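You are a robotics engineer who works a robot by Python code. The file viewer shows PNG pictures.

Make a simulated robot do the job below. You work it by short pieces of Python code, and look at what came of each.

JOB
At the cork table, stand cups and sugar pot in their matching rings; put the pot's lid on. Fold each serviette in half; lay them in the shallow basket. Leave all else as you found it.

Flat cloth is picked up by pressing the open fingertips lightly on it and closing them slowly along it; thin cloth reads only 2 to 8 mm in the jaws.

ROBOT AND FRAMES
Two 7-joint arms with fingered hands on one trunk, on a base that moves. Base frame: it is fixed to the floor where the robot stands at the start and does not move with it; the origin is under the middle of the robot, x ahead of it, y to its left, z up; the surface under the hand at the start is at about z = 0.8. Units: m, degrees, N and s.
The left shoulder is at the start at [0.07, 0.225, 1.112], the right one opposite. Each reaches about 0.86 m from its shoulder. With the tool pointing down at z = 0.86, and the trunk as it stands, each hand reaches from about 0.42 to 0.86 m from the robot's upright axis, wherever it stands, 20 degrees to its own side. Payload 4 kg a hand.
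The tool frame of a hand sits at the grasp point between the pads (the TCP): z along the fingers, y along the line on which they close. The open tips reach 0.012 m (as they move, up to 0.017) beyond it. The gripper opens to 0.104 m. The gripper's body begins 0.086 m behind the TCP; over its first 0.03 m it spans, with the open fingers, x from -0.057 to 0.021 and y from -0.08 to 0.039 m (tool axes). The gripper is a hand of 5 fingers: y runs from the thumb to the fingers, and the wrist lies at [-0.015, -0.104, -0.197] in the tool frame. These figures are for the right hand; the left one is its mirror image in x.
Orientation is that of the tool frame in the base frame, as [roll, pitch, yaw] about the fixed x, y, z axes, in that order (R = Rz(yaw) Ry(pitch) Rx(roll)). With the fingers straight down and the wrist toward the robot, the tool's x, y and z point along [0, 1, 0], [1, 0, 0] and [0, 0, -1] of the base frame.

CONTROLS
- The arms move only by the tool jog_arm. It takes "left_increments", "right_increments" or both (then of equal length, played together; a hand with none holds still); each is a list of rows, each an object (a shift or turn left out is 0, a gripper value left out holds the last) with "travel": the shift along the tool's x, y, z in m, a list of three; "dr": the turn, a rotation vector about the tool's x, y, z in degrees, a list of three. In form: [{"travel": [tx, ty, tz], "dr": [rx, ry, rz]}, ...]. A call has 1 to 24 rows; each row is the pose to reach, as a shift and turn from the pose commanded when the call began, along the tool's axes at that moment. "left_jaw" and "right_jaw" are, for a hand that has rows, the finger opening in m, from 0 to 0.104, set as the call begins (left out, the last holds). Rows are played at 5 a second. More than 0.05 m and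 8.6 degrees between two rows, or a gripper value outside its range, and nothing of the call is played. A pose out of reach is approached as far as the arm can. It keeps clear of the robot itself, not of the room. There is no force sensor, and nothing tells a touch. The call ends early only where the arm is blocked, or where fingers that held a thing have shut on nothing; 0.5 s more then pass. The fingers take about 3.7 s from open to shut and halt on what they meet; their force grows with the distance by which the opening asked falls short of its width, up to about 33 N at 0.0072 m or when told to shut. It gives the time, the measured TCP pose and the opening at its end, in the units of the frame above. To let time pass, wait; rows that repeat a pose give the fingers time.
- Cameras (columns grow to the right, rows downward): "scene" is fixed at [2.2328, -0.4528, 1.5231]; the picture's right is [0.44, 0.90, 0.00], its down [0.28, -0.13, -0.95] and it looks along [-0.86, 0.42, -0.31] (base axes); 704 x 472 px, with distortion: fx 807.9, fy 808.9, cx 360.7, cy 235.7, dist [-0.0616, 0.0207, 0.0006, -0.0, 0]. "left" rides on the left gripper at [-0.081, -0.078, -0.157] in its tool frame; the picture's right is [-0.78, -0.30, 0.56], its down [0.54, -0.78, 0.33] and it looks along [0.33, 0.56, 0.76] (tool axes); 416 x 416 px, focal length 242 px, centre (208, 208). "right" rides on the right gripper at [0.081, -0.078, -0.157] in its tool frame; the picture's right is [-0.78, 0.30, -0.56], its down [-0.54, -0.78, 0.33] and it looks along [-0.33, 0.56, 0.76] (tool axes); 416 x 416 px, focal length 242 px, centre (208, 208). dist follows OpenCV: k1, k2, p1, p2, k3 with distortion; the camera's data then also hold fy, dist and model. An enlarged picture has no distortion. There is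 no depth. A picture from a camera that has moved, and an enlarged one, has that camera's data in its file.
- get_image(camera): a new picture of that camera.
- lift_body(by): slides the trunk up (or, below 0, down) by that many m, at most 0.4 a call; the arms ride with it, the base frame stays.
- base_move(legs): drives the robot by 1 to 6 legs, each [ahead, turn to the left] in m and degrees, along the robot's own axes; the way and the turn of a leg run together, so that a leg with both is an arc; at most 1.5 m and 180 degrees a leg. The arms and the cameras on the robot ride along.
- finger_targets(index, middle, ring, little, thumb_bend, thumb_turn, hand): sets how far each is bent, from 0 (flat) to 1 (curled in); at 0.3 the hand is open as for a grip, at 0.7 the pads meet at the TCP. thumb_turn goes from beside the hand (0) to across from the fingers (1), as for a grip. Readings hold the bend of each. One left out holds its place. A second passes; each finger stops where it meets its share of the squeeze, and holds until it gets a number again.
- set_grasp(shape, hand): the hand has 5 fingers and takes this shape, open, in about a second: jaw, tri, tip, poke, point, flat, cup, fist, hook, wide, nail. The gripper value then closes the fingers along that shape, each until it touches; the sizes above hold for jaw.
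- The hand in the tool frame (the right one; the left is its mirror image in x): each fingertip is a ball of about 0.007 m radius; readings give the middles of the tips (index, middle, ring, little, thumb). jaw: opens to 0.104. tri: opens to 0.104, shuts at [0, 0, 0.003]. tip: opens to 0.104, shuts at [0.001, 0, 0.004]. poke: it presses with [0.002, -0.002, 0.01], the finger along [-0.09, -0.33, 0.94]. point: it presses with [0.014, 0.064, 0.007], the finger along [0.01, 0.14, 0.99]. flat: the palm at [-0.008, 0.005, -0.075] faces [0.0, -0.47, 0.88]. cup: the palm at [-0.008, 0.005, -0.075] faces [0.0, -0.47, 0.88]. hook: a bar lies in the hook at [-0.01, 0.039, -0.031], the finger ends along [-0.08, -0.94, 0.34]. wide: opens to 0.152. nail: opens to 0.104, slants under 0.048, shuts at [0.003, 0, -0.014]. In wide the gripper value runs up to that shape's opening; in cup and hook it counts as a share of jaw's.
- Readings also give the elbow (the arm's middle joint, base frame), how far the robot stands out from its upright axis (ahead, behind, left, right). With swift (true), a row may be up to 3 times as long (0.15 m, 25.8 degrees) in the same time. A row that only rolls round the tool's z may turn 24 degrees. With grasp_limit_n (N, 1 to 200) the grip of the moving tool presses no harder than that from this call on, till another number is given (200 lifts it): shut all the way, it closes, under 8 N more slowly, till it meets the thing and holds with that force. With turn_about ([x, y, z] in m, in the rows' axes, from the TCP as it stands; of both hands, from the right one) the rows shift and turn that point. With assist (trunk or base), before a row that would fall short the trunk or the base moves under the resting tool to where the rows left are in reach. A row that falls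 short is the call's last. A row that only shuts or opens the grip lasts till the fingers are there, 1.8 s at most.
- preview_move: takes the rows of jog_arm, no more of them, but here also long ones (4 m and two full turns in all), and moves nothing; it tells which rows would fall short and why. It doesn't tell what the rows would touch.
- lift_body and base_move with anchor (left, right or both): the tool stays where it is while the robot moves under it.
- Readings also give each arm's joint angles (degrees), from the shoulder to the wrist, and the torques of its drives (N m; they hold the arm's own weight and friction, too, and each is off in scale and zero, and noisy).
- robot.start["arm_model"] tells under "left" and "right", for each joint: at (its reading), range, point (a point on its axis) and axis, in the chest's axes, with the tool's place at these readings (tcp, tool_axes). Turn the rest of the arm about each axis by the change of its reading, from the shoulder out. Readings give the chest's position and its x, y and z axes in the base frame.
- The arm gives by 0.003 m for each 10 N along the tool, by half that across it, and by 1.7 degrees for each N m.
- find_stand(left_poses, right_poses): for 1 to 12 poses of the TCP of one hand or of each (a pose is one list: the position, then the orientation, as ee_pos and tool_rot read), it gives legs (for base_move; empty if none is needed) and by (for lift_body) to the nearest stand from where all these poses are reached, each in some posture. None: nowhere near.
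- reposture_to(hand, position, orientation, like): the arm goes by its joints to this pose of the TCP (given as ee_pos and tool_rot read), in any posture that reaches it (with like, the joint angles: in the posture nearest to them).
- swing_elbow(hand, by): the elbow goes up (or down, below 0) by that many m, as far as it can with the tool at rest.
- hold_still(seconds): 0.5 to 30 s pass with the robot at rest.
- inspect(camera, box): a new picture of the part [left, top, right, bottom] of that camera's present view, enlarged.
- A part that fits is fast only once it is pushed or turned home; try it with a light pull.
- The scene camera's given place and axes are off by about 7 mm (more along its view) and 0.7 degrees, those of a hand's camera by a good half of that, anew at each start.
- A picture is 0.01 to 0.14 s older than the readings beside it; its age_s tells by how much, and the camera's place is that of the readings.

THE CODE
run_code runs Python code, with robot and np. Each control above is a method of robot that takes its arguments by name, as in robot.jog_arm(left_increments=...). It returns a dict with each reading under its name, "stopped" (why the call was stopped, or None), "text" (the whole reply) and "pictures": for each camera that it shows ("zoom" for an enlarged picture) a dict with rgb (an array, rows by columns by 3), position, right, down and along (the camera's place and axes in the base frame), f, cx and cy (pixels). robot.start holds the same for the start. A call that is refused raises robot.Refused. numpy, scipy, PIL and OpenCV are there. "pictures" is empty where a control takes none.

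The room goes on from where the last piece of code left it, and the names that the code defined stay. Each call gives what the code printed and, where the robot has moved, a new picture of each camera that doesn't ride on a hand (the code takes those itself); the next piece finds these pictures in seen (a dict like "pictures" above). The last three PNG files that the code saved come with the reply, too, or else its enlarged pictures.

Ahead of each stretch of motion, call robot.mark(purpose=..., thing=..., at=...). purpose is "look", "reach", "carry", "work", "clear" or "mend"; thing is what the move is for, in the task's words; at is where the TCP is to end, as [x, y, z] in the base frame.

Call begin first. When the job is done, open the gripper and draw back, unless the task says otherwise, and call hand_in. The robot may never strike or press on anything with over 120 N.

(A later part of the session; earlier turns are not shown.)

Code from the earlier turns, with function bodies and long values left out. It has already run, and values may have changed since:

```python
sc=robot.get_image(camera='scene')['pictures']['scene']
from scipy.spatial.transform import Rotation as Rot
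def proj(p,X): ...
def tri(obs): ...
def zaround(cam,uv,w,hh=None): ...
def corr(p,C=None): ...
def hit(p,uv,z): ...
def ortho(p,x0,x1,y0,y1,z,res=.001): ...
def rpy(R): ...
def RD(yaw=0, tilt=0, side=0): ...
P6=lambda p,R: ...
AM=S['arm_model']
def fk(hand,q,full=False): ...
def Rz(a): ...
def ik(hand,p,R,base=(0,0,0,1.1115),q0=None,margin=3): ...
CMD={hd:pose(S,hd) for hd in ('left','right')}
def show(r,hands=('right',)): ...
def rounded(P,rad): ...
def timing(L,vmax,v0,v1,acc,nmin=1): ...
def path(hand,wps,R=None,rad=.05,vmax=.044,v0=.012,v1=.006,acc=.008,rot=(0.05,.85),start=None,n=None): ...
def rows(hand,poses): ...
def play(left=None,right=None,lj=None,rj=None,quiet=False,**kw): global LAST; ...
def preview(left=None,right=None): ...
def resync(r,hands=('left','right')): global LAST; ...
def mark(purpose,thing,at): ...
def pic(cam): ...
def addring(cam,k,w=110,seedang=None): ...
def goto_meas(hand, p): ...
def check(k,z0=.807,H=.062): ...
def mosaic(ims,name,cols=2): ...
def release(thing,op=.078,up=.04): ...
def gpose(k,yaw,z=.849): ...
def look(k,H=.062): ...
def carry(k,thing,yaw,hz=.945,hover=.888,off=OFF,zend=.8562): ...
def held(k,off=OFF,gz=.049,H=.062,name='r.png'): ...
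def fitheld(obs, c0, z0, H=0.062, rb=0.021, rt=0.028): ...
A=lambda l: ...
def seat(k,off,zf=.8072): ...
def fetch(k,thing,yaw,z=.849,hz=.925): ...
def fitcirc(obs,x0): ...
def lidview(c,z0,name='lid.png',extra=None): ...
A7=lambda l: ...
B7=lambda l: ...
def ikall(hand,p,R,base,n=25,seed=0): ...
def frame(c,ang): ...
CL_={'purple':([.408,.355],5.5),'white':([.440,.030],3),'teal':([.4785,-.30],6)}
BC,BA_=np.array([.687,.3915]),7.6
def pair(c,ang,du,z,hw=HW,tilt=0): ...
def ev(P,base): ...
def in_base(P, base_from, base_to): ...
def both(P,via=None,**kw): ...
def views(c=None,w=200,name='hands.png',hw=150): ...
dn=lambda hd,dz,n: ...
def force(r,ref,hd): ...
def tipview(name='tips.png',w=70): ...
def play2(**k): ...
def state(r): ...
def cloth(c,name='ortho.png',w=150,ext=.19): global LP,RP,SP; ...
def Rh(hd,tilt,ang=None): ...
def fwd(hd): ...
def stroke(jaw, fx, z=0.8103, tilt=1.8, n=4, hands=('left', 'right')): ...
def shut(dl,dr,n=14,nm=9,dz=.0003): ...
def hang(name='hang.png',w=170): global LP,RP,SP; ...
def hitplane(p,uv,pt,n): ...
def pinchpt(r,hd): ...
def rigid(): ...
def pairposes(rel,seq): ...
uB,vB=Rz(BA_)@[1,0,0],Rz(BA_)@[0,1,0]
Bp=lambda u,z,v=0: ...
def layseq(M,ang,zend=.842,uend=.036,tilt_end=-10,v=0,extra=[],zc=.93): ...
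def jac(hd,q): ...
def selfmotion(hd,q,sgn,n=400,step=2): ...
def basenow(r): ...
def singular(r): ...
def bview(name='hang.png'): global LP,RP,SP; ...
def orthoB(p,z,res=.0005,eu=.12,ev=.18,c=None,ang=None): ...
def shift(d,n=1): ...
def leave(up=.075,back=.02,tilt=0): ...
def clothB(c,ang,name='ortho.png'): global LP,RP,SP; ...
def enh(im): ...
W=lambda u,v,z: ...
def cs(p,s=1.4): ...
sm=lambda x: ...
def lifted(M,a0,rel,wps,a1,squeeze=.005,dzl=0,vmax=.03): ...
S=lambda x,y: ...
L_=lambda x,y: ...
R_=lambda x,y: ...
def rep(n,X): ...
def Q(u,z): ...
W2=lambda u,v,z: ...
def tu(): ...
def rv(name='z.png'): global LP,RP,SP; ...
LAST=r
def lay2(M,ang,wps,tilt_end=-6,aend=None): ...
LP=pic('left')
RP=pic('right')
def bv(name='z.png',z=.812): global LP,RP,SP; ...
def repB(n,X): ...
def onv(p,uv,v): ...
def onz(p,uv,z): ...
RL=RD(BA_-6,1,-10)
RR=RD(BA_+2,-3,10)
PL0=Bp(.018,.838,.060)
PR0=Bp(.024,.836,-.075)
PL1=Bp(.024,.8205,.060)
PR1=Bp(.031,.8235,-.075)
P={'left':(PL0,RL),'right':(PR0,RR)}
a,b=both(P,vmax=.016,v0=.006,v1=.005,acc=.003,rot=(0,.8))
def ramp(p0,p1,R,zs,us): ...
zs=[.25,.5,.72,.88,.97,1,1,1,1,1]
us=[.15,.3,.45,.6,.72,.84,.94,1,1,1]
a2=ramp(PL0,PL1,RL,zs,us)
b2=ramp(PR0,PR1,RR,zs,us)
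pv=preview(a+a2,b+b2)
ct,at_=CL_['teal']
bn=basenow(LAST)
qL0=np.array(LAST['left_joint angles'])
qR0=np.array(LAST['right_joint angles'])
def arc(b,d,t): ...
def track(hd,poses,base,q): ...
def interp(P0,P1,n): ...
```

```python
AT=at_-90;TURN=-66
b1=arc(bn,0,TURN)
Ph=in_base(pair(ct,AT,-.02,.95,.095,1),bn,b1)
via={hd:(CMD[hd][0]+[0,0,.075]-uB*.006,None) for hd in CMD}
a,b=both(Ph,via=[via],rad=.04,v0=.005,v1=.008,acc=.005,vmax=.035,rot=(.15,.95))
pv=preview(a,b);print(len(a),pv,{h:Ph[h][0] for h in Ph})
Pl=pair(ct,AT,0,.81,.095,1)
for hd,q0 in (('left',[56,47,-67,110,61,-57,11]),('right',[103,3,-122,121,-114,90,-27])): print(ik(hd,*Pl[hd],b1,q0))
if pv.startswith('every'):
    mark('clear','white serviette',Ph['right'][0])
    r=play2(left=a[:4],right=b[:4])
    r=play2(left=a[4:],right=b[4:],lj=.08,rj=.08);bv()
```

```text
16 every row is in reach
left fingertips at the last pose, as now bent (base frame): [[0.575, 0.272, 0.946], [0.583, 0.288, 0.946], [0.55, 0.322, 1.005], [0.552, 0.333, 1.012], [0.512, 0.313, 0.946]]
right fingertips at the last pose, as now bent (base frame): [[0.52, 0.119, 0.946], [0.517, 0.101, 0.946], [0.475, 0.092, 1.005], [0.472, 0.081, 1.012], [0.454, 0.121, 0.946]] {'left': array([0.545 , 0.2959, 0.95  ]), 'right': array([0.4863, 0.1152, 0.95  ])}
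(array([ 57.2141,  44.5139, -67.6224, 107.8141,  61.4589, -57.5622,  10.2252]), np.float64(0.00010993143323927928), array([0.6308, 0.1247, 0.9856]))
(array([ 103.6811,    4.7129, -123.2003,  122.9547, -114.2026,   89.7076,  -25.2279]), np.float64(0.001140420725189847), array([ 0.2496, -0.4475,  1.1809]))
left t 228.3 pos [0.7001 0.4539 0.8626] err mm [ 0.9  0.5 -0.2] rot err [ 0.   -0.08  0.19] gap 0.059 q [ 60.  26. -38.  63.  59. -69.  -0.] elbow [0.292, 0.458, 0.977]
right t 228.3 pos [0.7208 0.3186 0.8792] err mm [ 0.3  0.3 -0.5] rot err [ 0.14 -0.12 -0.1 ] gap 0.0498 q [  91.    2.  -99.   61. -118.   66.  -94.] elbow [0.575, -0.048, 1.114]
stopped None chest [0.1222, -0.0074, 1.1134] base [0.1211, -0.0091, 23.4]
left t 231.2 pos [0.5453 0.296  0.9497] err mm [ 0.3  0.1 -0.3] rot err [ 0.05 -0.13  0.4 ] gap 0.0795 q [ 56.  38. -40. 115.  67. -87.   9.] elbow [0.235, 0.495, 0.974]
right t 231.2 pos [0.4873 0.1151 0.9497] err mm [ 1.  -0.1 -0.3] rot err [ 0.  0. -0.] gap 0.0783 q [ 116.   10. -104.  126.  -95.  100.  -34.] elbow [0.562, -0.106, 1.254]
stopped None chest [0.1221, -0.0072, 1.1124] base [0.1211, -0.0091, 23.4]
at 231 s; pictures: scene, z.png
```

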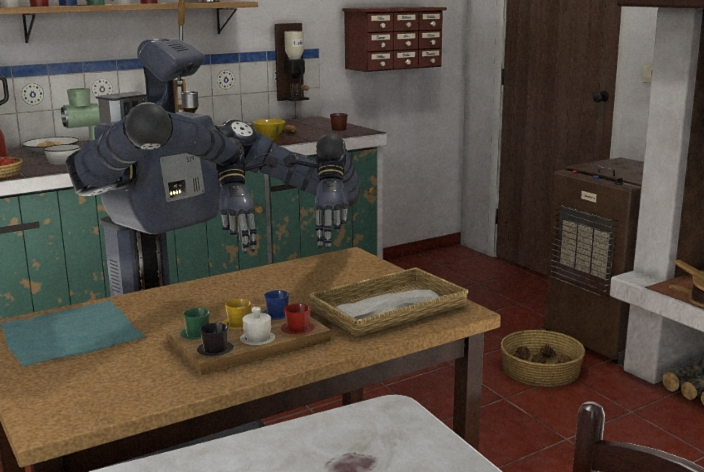

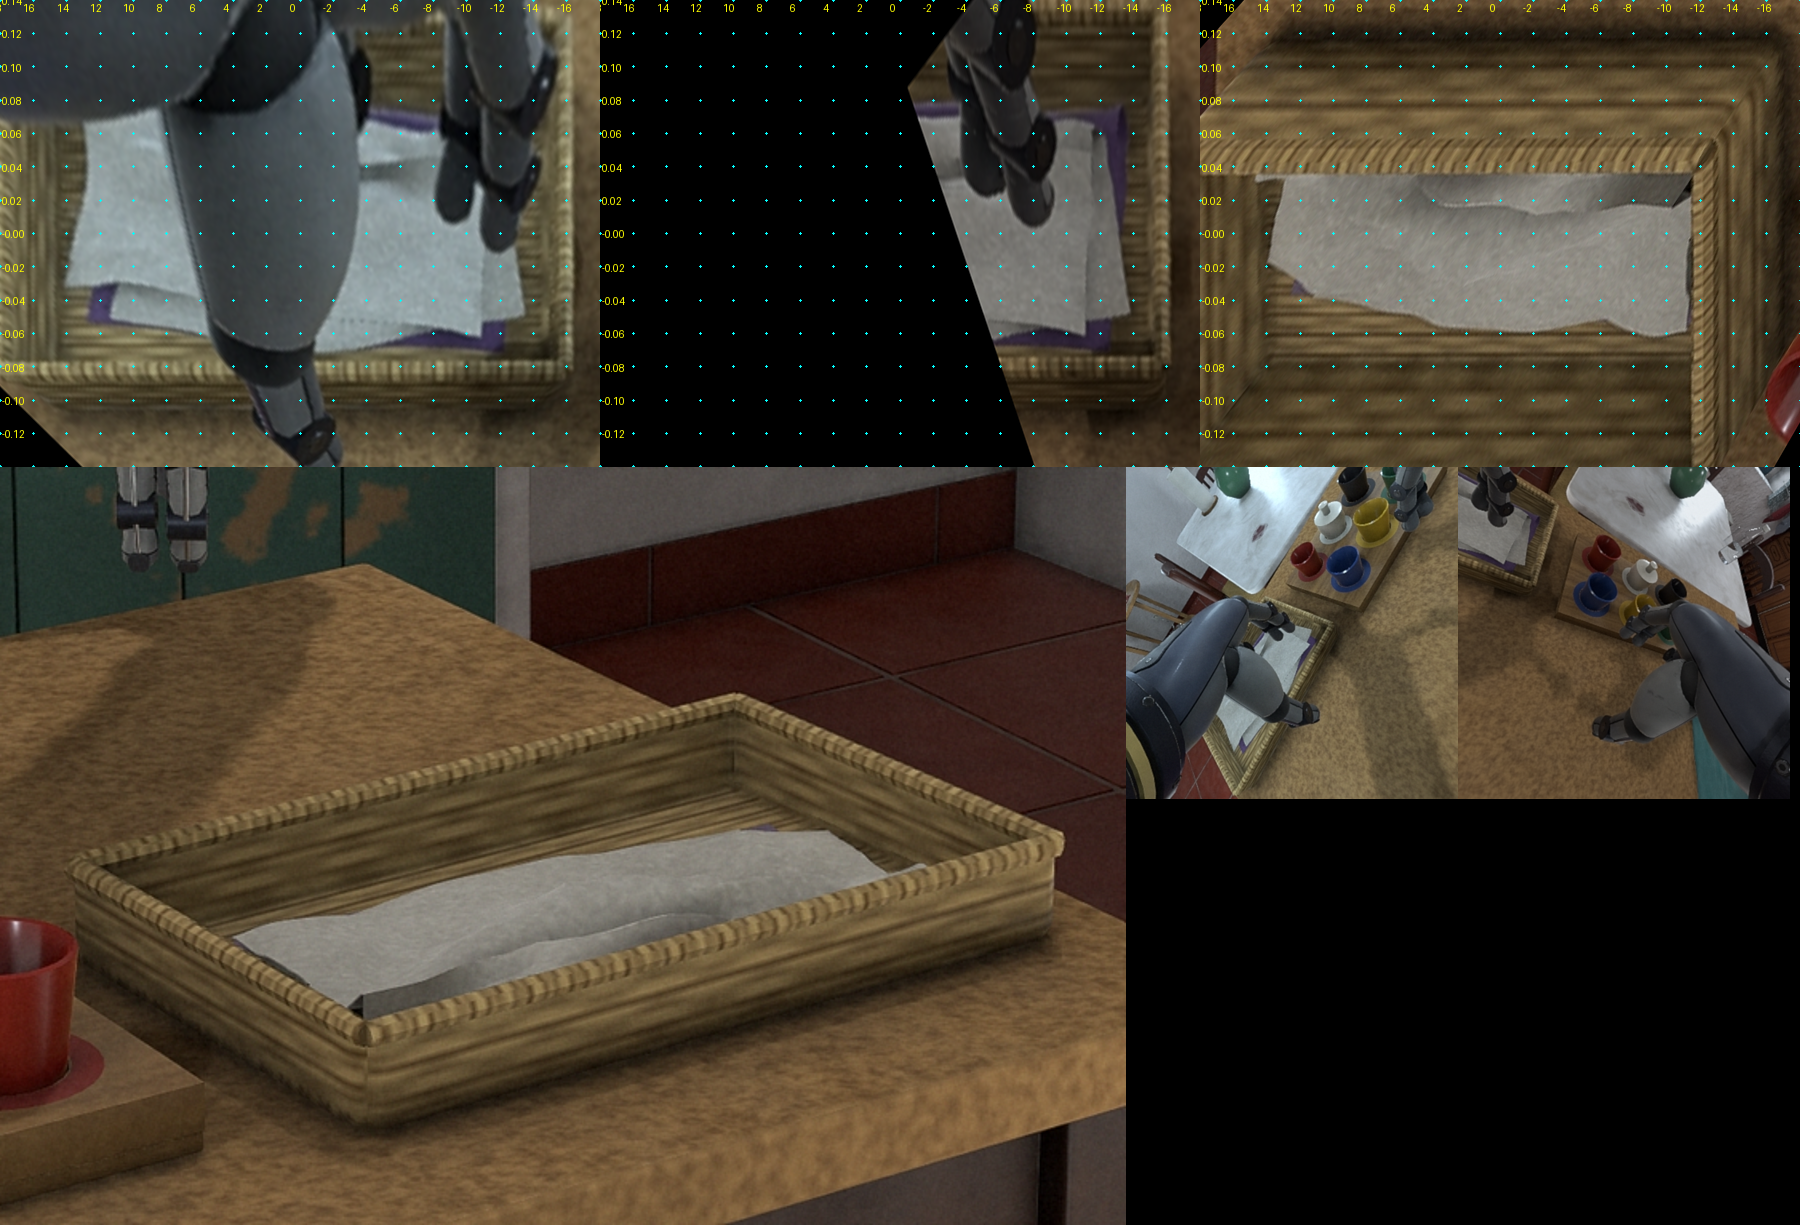

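```python
mark('reach','teal serviette',Pl['left'][0])
r=robot.swing_elbow(hand='left',by=.13);LAST=r;show(r,['left'])
if r['left_elbow'][2]>1.05:
    r=robot.base_move(legs=[[0,TURN]]);resync(r);show(r,['left','right'])
    clothB(ct,AT)
```

```text
left t 232.8 pos [0.5461 0.296  0.9497] err mm [ 1.1  0.1 -0.3] rot err [-0.18 -0.14  0.  ] gap 0.0795 q [ 88.  51. -81. 114.  82. -60.  16.] elbow [0.207, 0.539, 1.106]
stopped None chest [0.1223, -0.0071, 1.1121] base [0.1211, -0.0091, 23.4]
left t 236.4 pos [ 0.574  -0.2666  0.95  ] err mm [0. 0. 0.] rot err [0. 0. 0.] gap 0.0795 q [ 88.  51. -81. 114.  82. -60.  16.] elbow [0.654, 0.143, 1.106]
right t 236.4 pos [ 0.3856 -0.2879  0.9501] err mm [0. 0. 0.] rot err [0. 0. 0.] gap 0.0783 q [ 116.   10. -103.  126.  -95.  100.  -35.] elbow [0.216, -0.449, 1.254]
stopped None chest [0.1221, -0.0075, 1.1123] base [0.1222, -0.0064, -42.4]
left u [ 0.0228  0.0249 -0.0704] v [0.0834 0.101  0.1043]
right u [ 0.0223  0.0265 -0.0697] v [-0.0757 -0.0927 -0.0984]
at 236 s; pictures: scene, ortho.png
```

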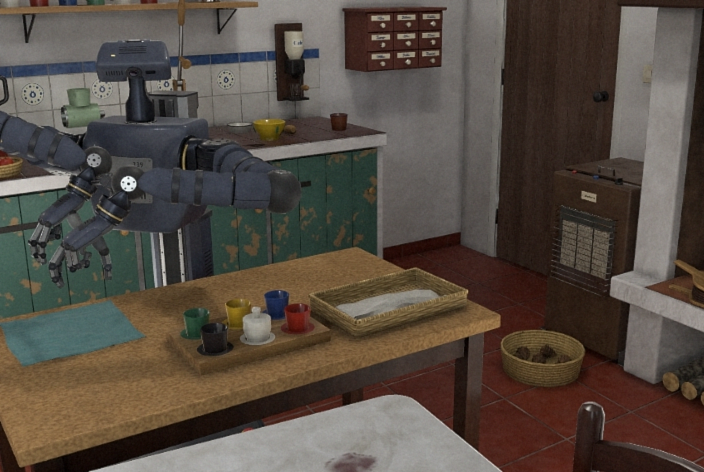

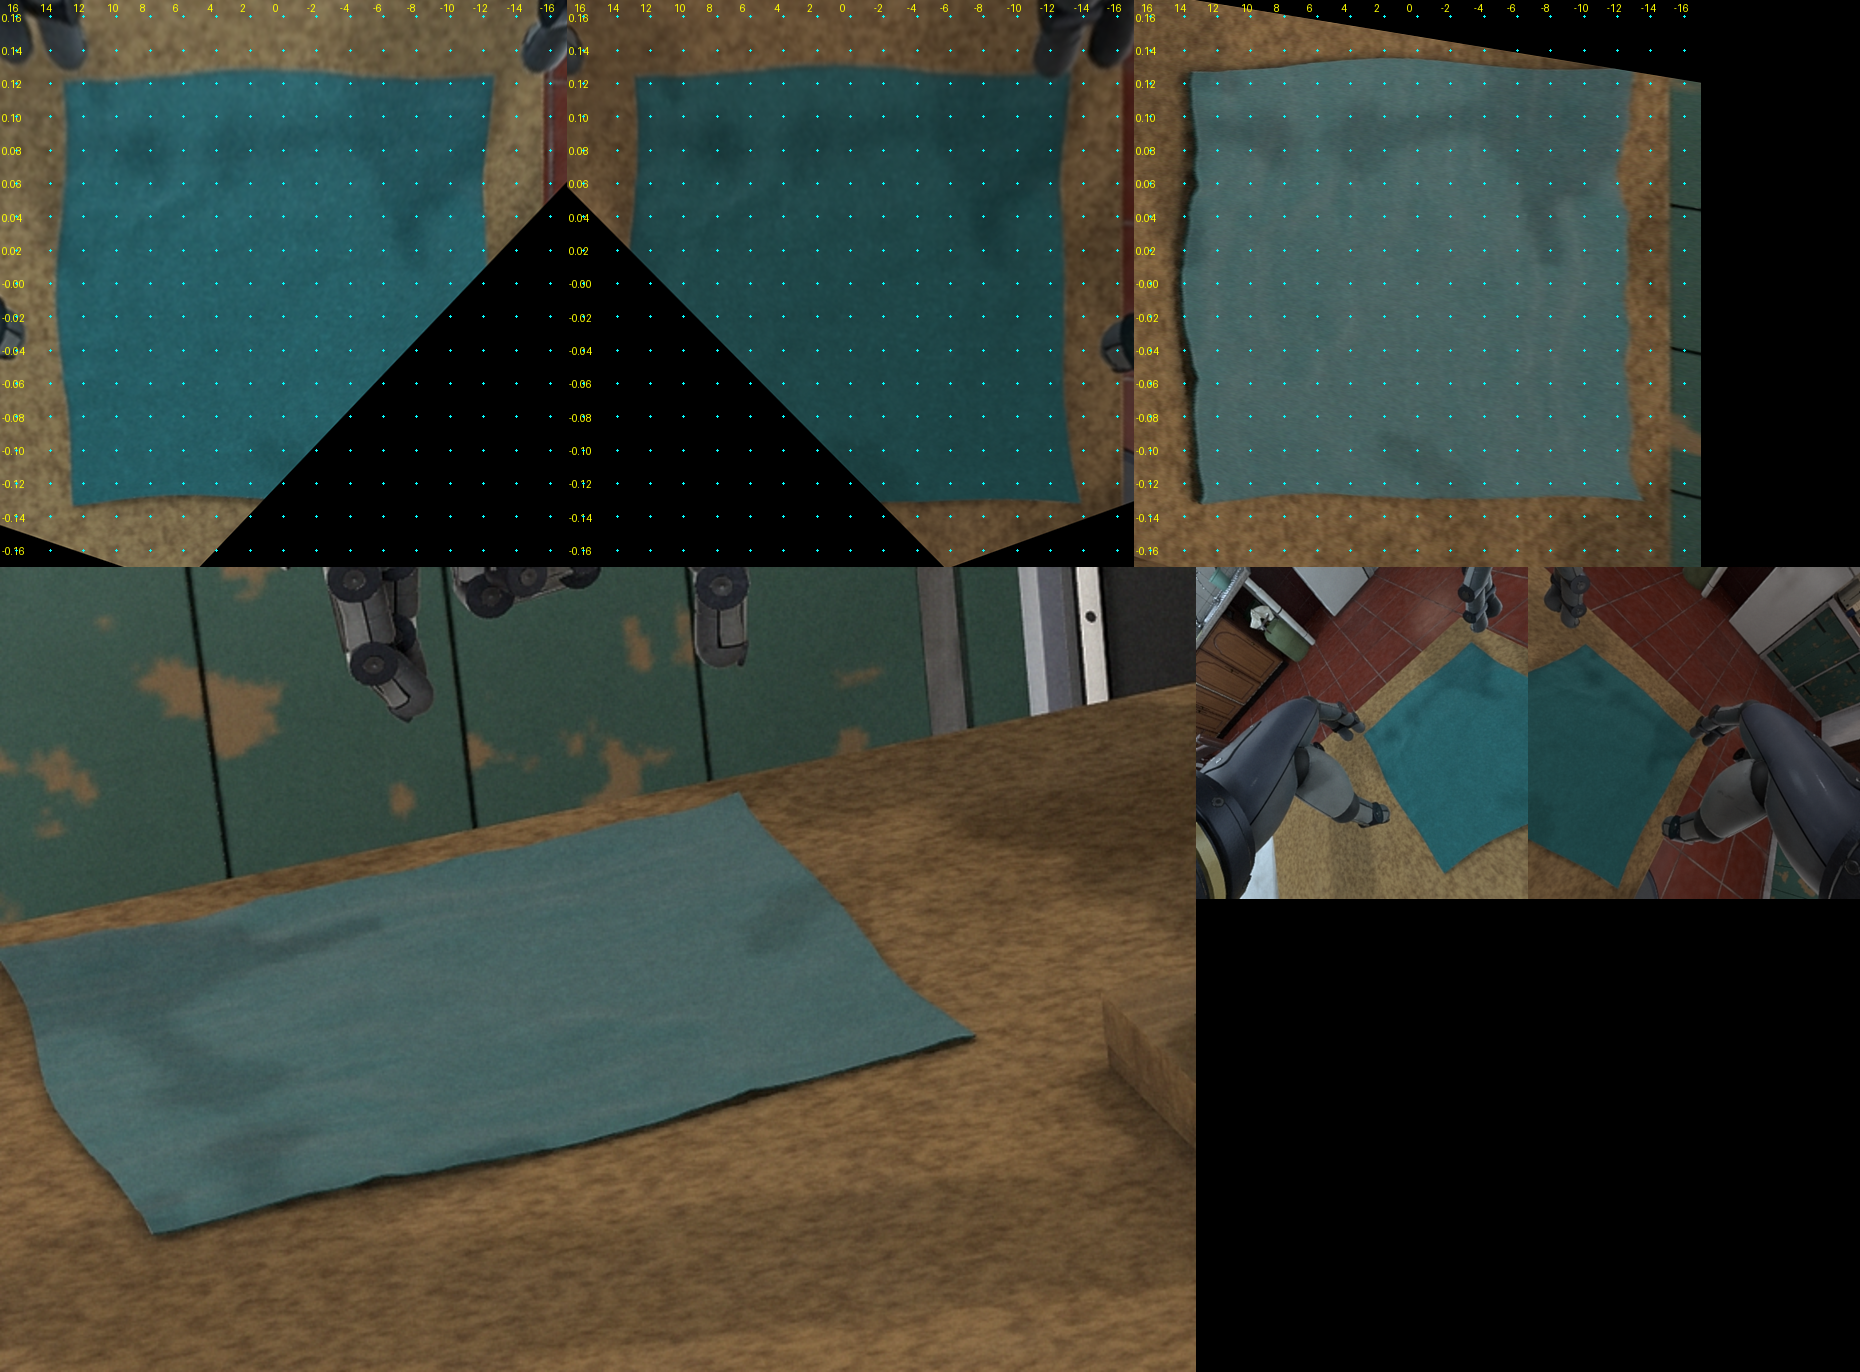

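```python
o2,uu,vv=frame(ct,AT);c2=np.array(ct);ang2=AT
W2=lambda u,v,z:o2+u*uu+v*vv+[0,0,z]
P={'left':(W2(-.001,.095,.8095),RD(AT-3,.6,-4)),'right':(W2(-.001,-.095,.8095),RD(AT+3,.6,4))}
via={hd:(P[hd][0]+[0,0,.03],None) for hd in P}
a,b=both(P,via=[via],rad=.02,v0=.008,v1=.0025,acc=.004,vmax=.03,rot=(0,.7))
pv=preview(a,b);print(len(a),pv)
if pv.startswith('every'):
    mark('reach','teal serviette',P['left'][0])
    r=play2(left=a,right=b);state(r);tu();print(r['left_bend'],r['right_bend'])
    clothB(ct,AT)
```

```text
10 every row is in reach
left fingertips at the last pose, as now bent (base frame): [[0.566, -0.336, 0.807], [0.584, -0.336, 0.806], [0.601, -0.28, 0.863], [0.612, -0.277, 0.869], [0.57, -0.241, 0.806]]
right fingertips at the last pose, as now bent (base frame): [[0.4, -0.353, 0.807], [0.383, -0.357, 0.806], [0.354, -0.306, 0.863], [0.343, -0.307, 0.869], [0.377, -0.262, 0.806]]
left t 238.7 pos [ 0.5727 -0.2886  0.8109] err mm [-0.2  0.5  1.4] rot err [-0.19 -0.11 -0.14] gap 0.0793 q [ 73.  46. -88. 107.  66. -47.  22.] elbow [0.648, 0.123, 1.043]
right t 238.7 pos [ 0.3842 -0.3086  0.8118] err mm [0.3 0.3 2.3] rot err [-0.49 -0.08  0.22] gap 0.078 q [ 101.    7. -121.  124. -116.   94.  -19.] elbow [0.247, -0.458, 1.164]
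stopped None chest [0.1216, -0.0065, 1.1119] base [0.1222, -0.0064, -42.4]
left tips tool [[-0.009, 0.0475, 0.004], [0.0087, 0.0473, 0.0039], [-0.0003, -0.0476, 0.0032]] z [0.8082 0.8071 0.8071] (array([ 0.9, -1.4,  0. ]), array([1.5]))
right tips tool [[0.0087, 0.0458, 0.0036], [-0.0087, 0.048, 0.0028], [0.0, -0.0485, 0.0026]] z [0.8097 0.8093 0.8083] (array([2.9, 2.4, 0.5]), array([3.8]))
left u [ 0.0455  0.0463 -0.049 ] v [0.083  0.1007 0.097 ] z [0.8082 0.8071 0.8071]
right u [ 0.044   0.0472 -0.0497] v [-0.0832 -0.1005 -0.0972] z [0.8097 0.8093 0.8083]
[0.39, 0.39, 0.95, 0.96, 0.4, 0.99] [0.4, 0.39, 0.95, 0.96, 0.4, 0.99]
left u [ 0.0455  0.0463 -0.049 ] v [0.083  0.1007 0.097 ]
right u [ 0.044   0.0472 -0.0497] v [-0.0832 -0.1005 -0.0972]
at 239 s; pictures: scene, ortho.png
```

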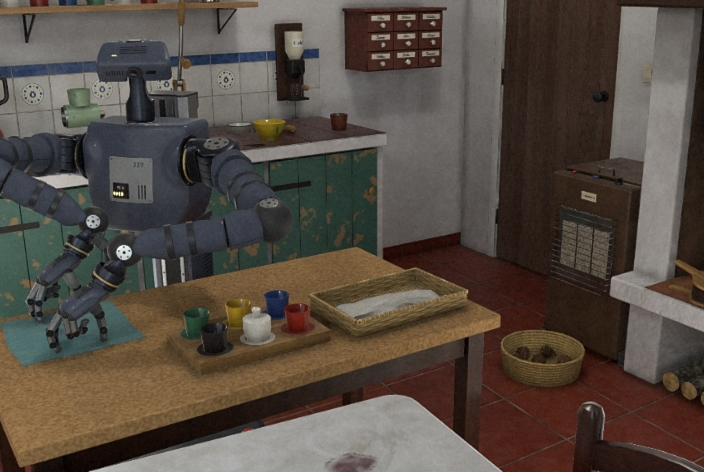

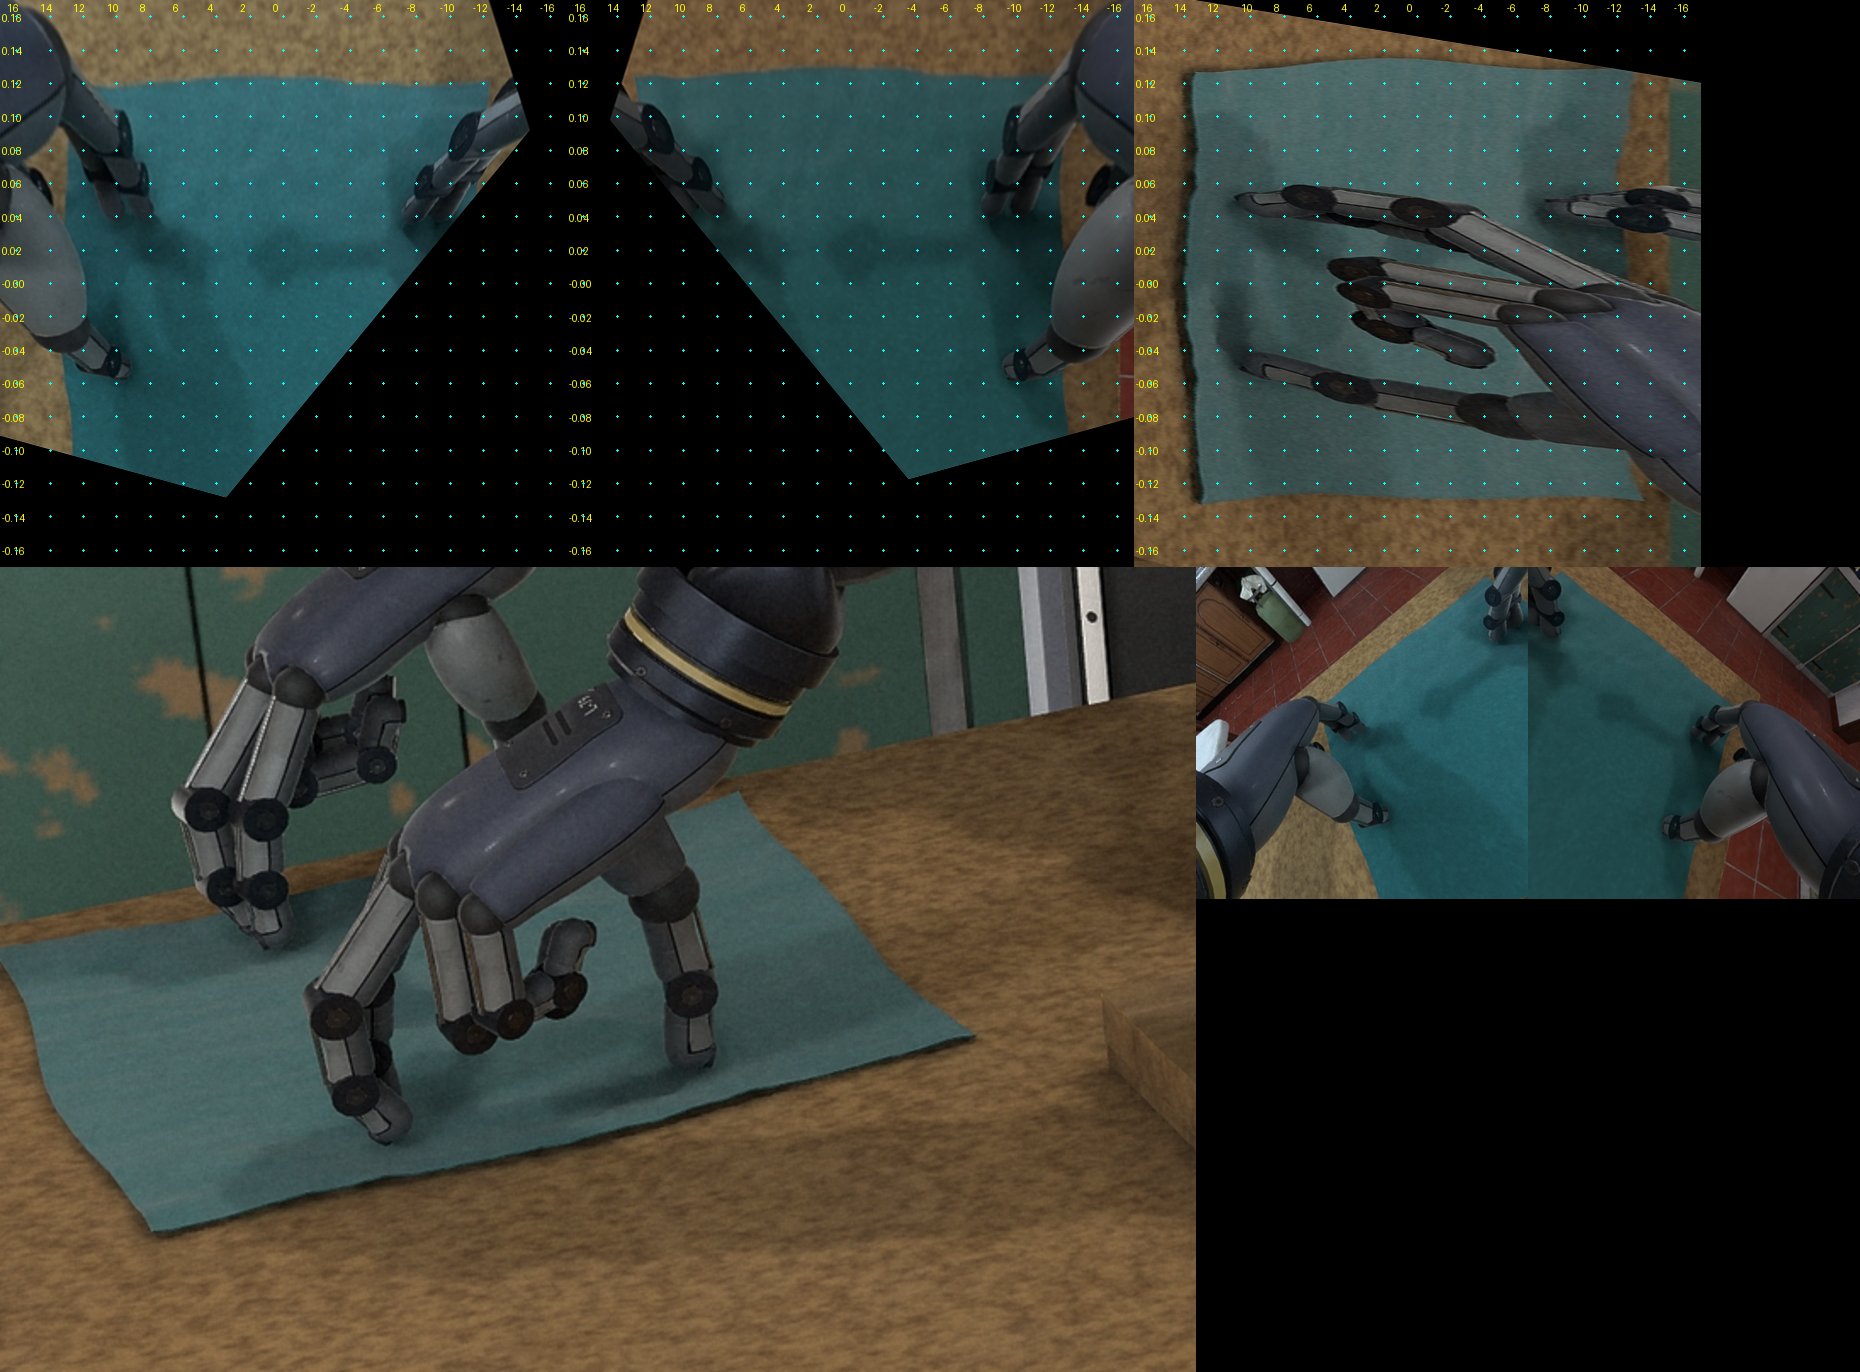

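```python
mark('work','teal serviette',P['left'][0])
def ft(f,t,hands=('left','right'),**k):
    global LAST
    for hd in hands:
        r=robot.finger_targets(index=f,middle=f,thumb_bend=t,hand=hd,**k);LAST=r
    for hd in ('left','right'): print(hd,r[hd+'_bend'])
    state(r);tu();return r
try:
    r=ft(.48,.48,hands=('both',),thumb_turn=1.0);BOTH=True
except robot.Refused as e:
    print(e);BOTH=False;r=ft(.48,.48,thumb_turn=1.0)
clothB(ct,AT)
```

```text
name a hand and at least one of index, middle, ring, little, thumb_bend, thumb_turn, and nothing else
left [0.48, 0.54, 0.95, 0.96, 0.48, 1.0]
right [0.48, 0.44, 0.95, 0.96, 0.46, 0.99]
left tips tool [[-0.0059, 0.0364, 0.004], [0.012, 0.0278, 0.0035], [-0.0004, -0.0381, 0.0031]] z [0.8077 0.8069 0.8077] (array([-0.5, -0.9,  0.7]), array([1.1]))
right tips tool [[0.0056, 0.036, 0.0052], [-0.0104, 0.0419, 0.0036], [0.0006, -0.0397, 0.0022]] z [0.8084 0.809  0.8094] (array([3.6, 1.9, 0.9]), array([5.2]))
left u [ 0.0343  0.0267 -0.0398] v [0.0866 0.1049 0.0961] z [0.8077 0.8069 0.8077]
right u [ 0.0349  0.0417 -0.0404] v [-0.0863 -0.102  -0.096 ] z [0.8084 0.809  0.8094]
left u [ 0.0343  0.0267 -0.0398] v [0.0866 0.1049 0.0961]
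right u [ 0.0349  0.0417 -0.0404] v [-0.0863 -0.102  -0.096 ]
at 241 s; pictures: scene, ortho.png
```

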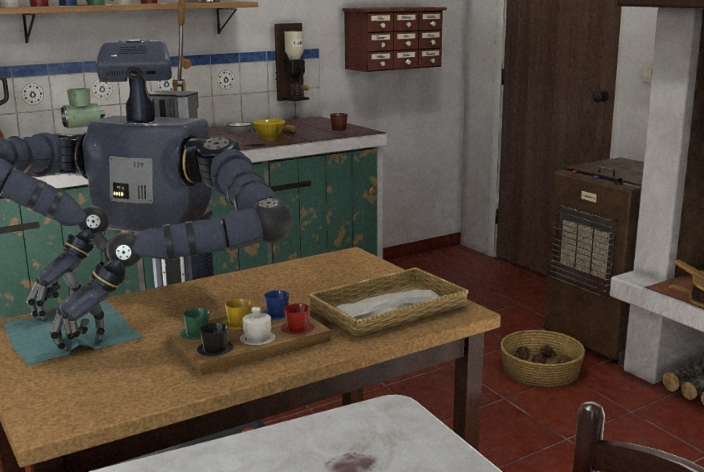

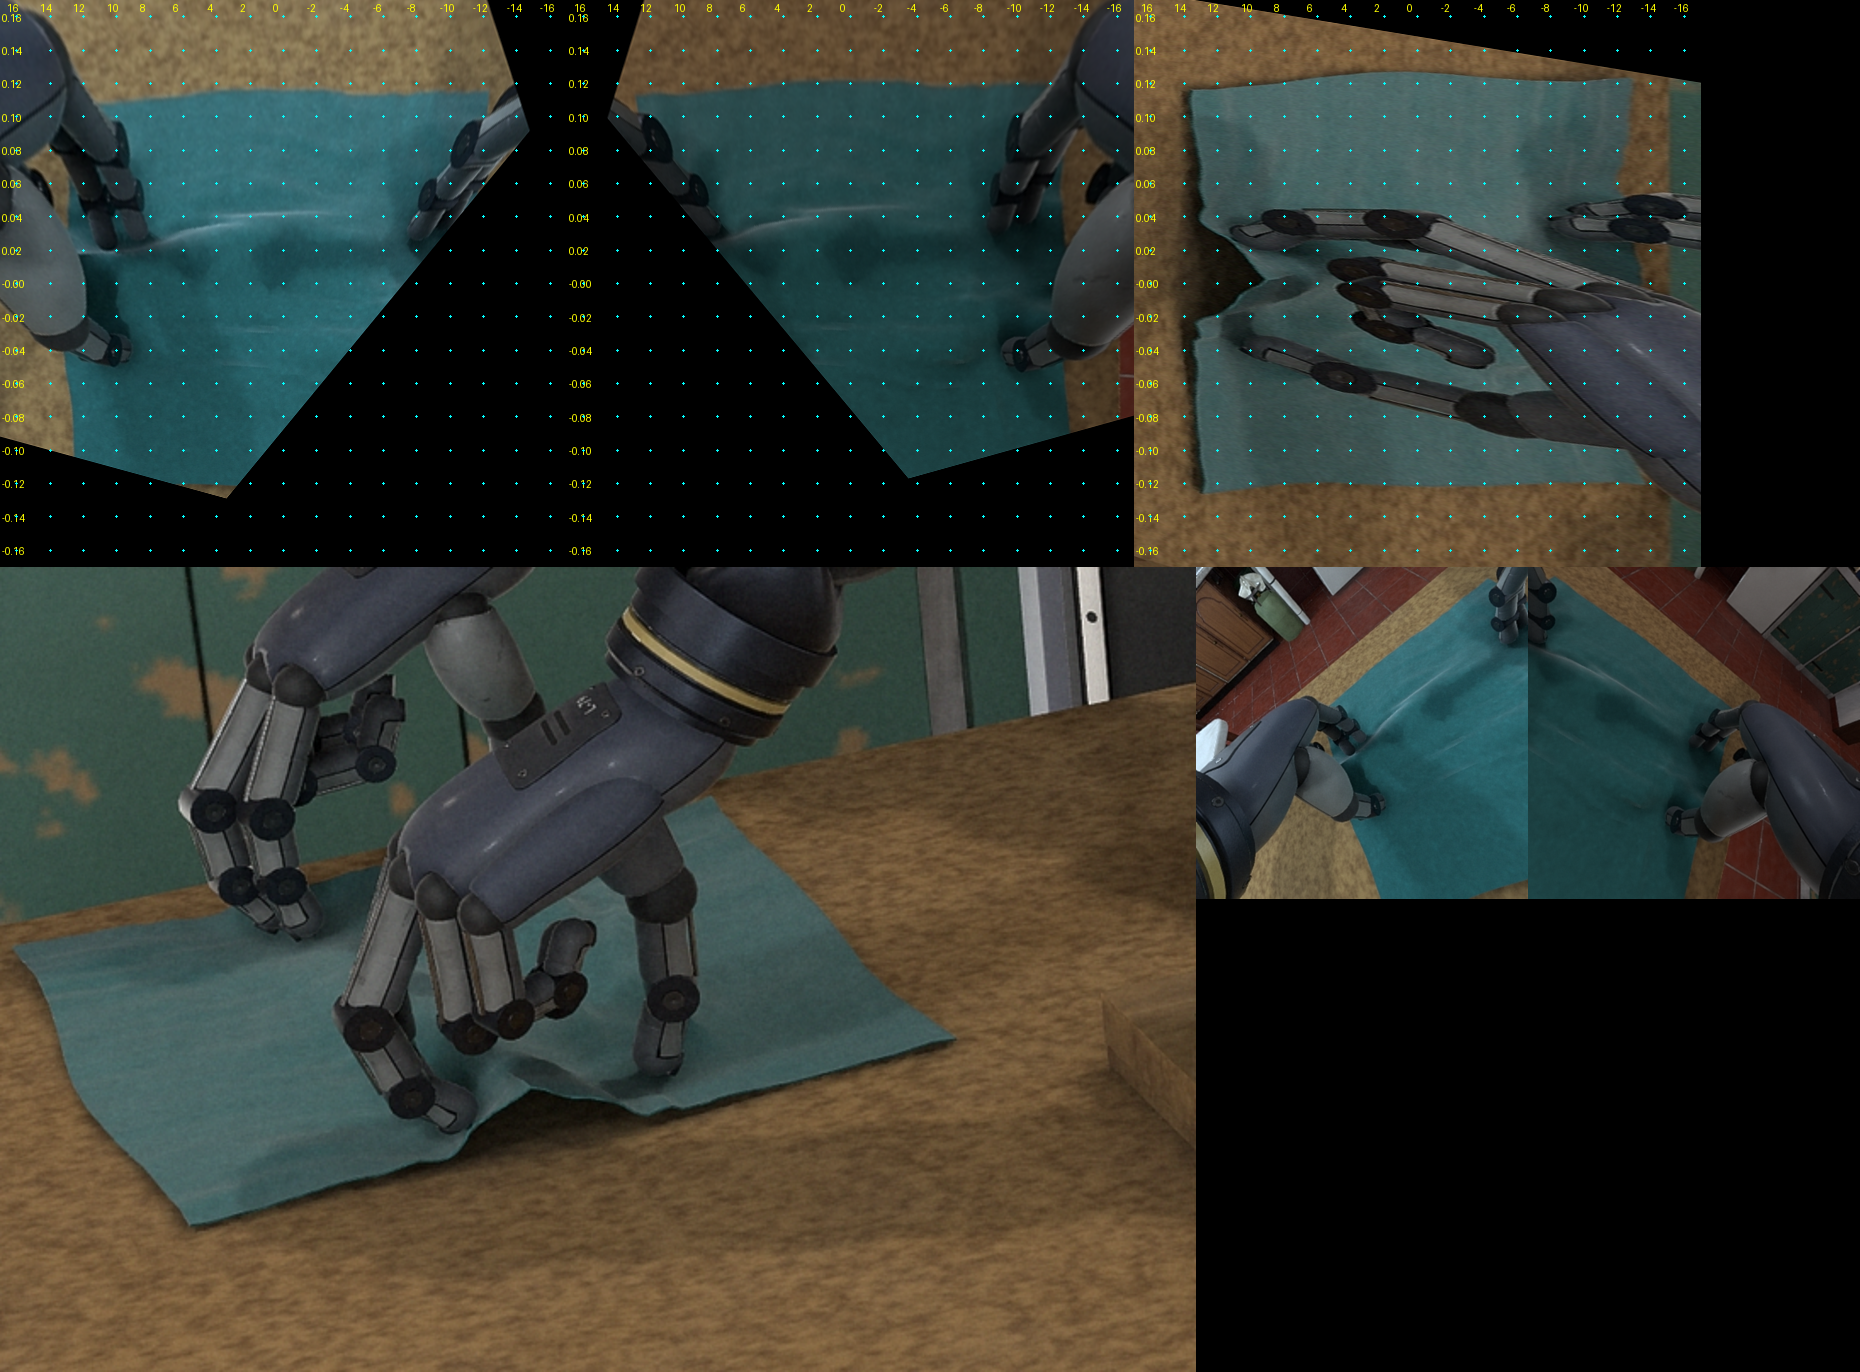

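```python
def tv(name='z.png'):
    global LP,RP
    LP=pic('left');RP=pic('right')
    A1=zaround('left',proj(corr(LP),W2(0,.03,.812))[0],220)
    A3=zaround('right',proj(corr(RP),W2(0,-.05,.812))[0],220)
    A2=zaround('scene',proj(corr(sc),W2(0,.02,.815))[0],110)
    mosaic([cs(A1,2),cs(A3,2),cs(A2,1.8)],name)
tv()
```

```text
at 241 s; pictures: z.png
```

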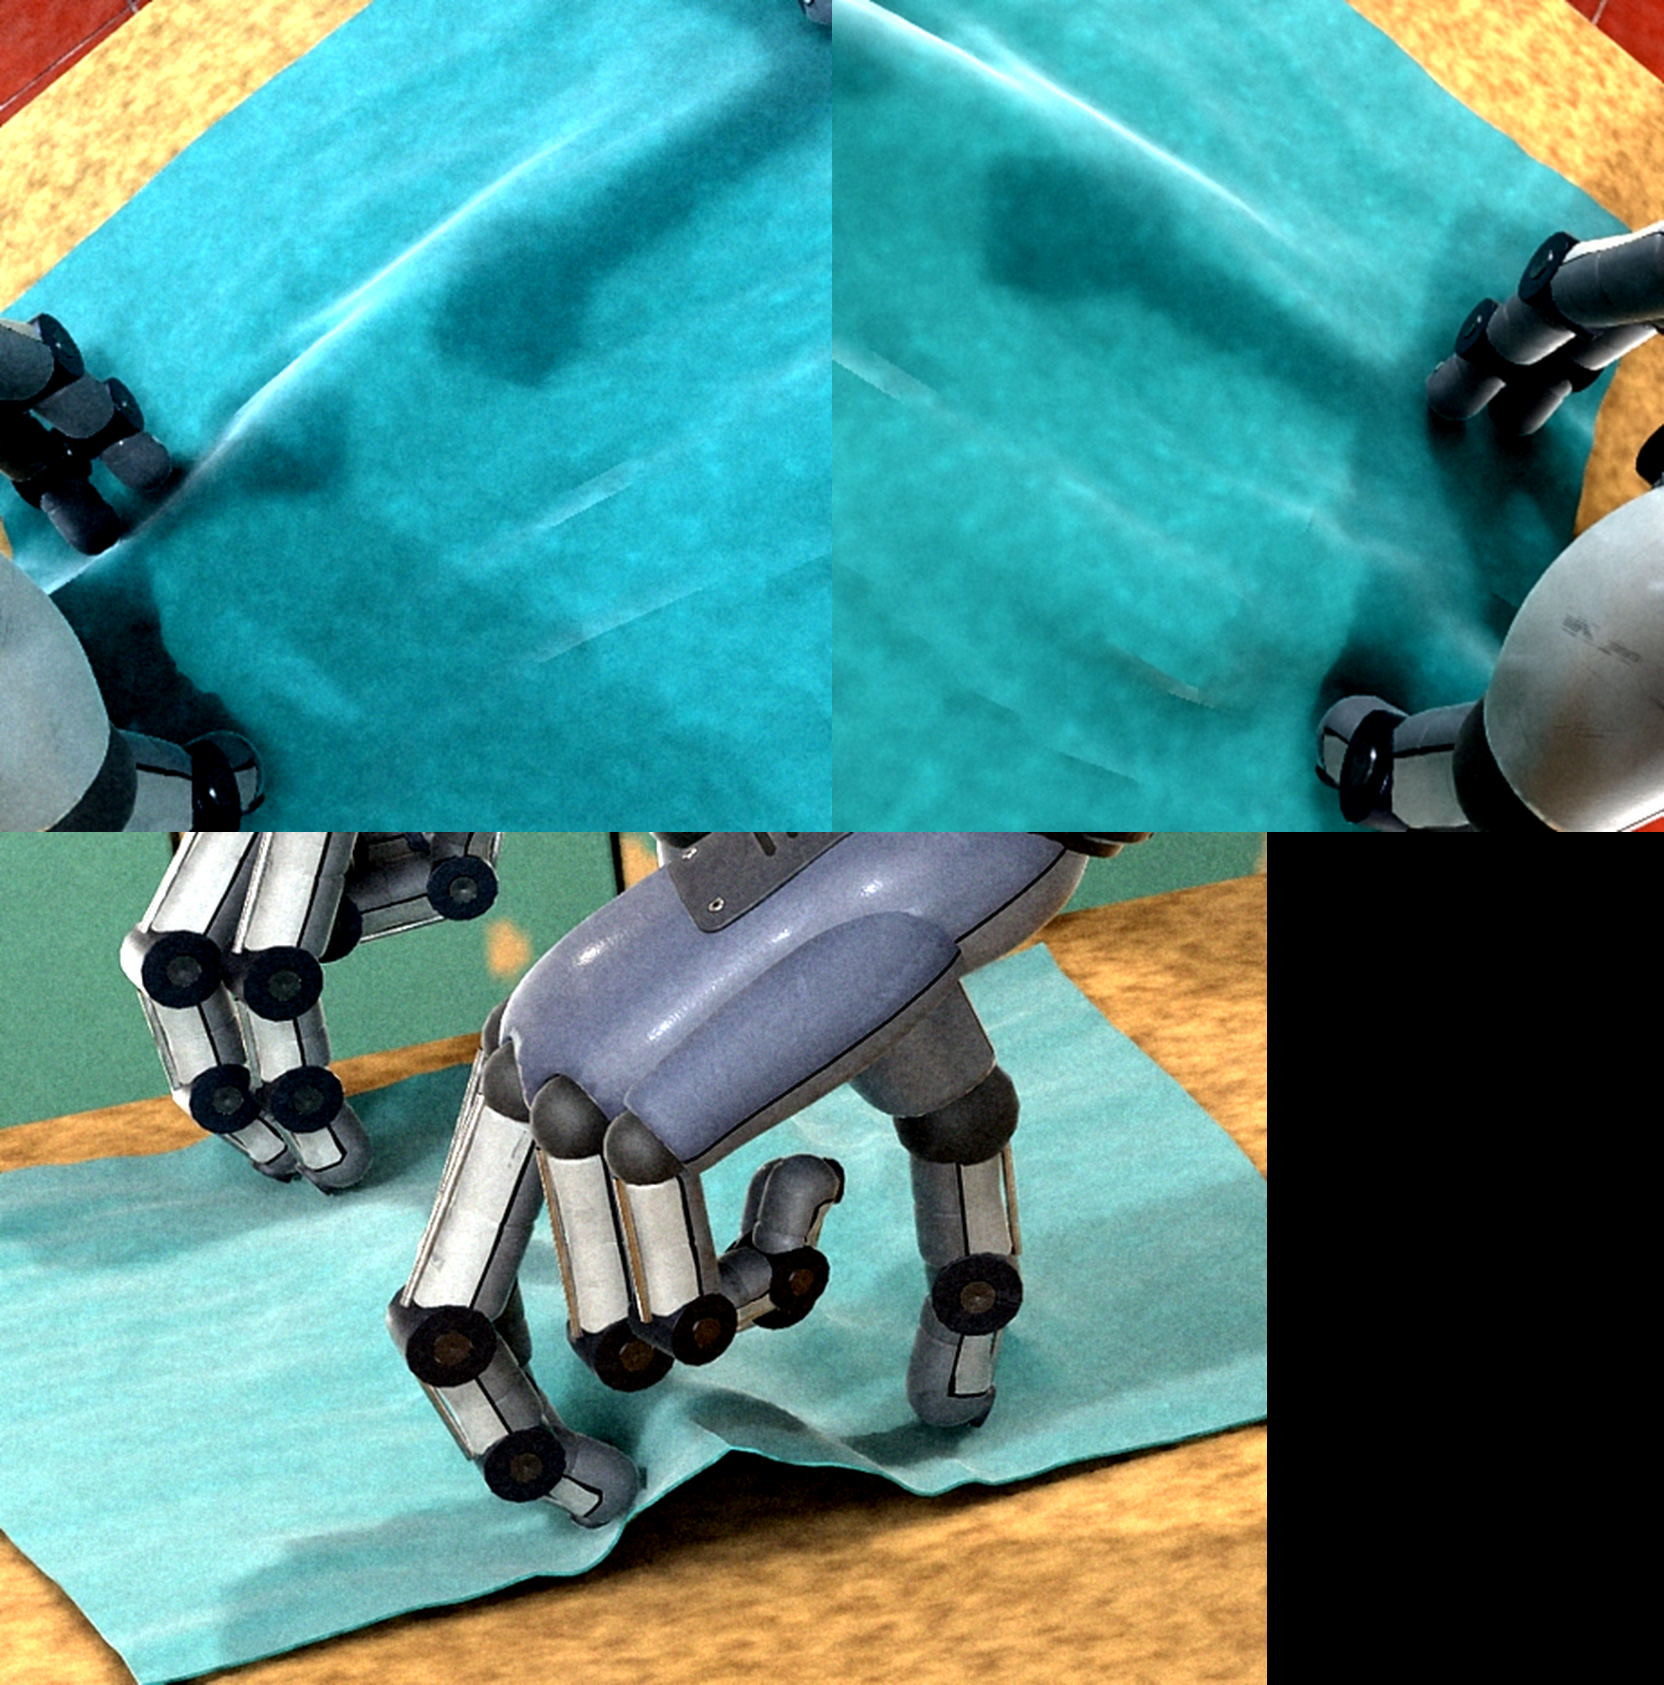

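```python
r=ft(.56,.56,thumb_turn=1.0)
clothB(ct,AT);tv()
```

```text
left [0.56, 0.57, 0.95, 0.96, 0.55, 1.0]
right [0.56, 0.49, 0.95, 0.96, 0.55, 1.0]
left tips tool [[-0.006, 0.0265, 0.0036], [0.0104, 0.0248, 0.0033], [0.0, -0.0267, 0.0032]] z [0.8085 0.8077 0.8079] (array([ 0.8, -1.2,  1. ]), array([2.2]))
right tips tool [[0.0053, 0.0247, 0.0032], [-0.0113, 0.0338, 0.0059], [-0.0002, -0.0268, 0.0026]] z [0.8109 0.8073 0.8098] (array([ 5.6, -1.4,  3.9]), array([10.9]))
left u [ 0.0254  0.0246 -0.0274] v [0.0874 0.1038 0.0962] z [0.8085 0.8077 0.8079]
right u [ 0.0261  0.0361 -0.025 ] v [-0.0876 -0.1035 -0.0956] z [0.8109 0.8073 0.8098]
left u [ 0.0254  0.0246 -0.0274] v [0.0874 0.1038 0.0962]
right u [ 0.0261  0.0361 -0.025 ] v [-0.0876 -0.1035 -0.0956]
at 243 s; pictures: scene, ortho.png, z.png
```

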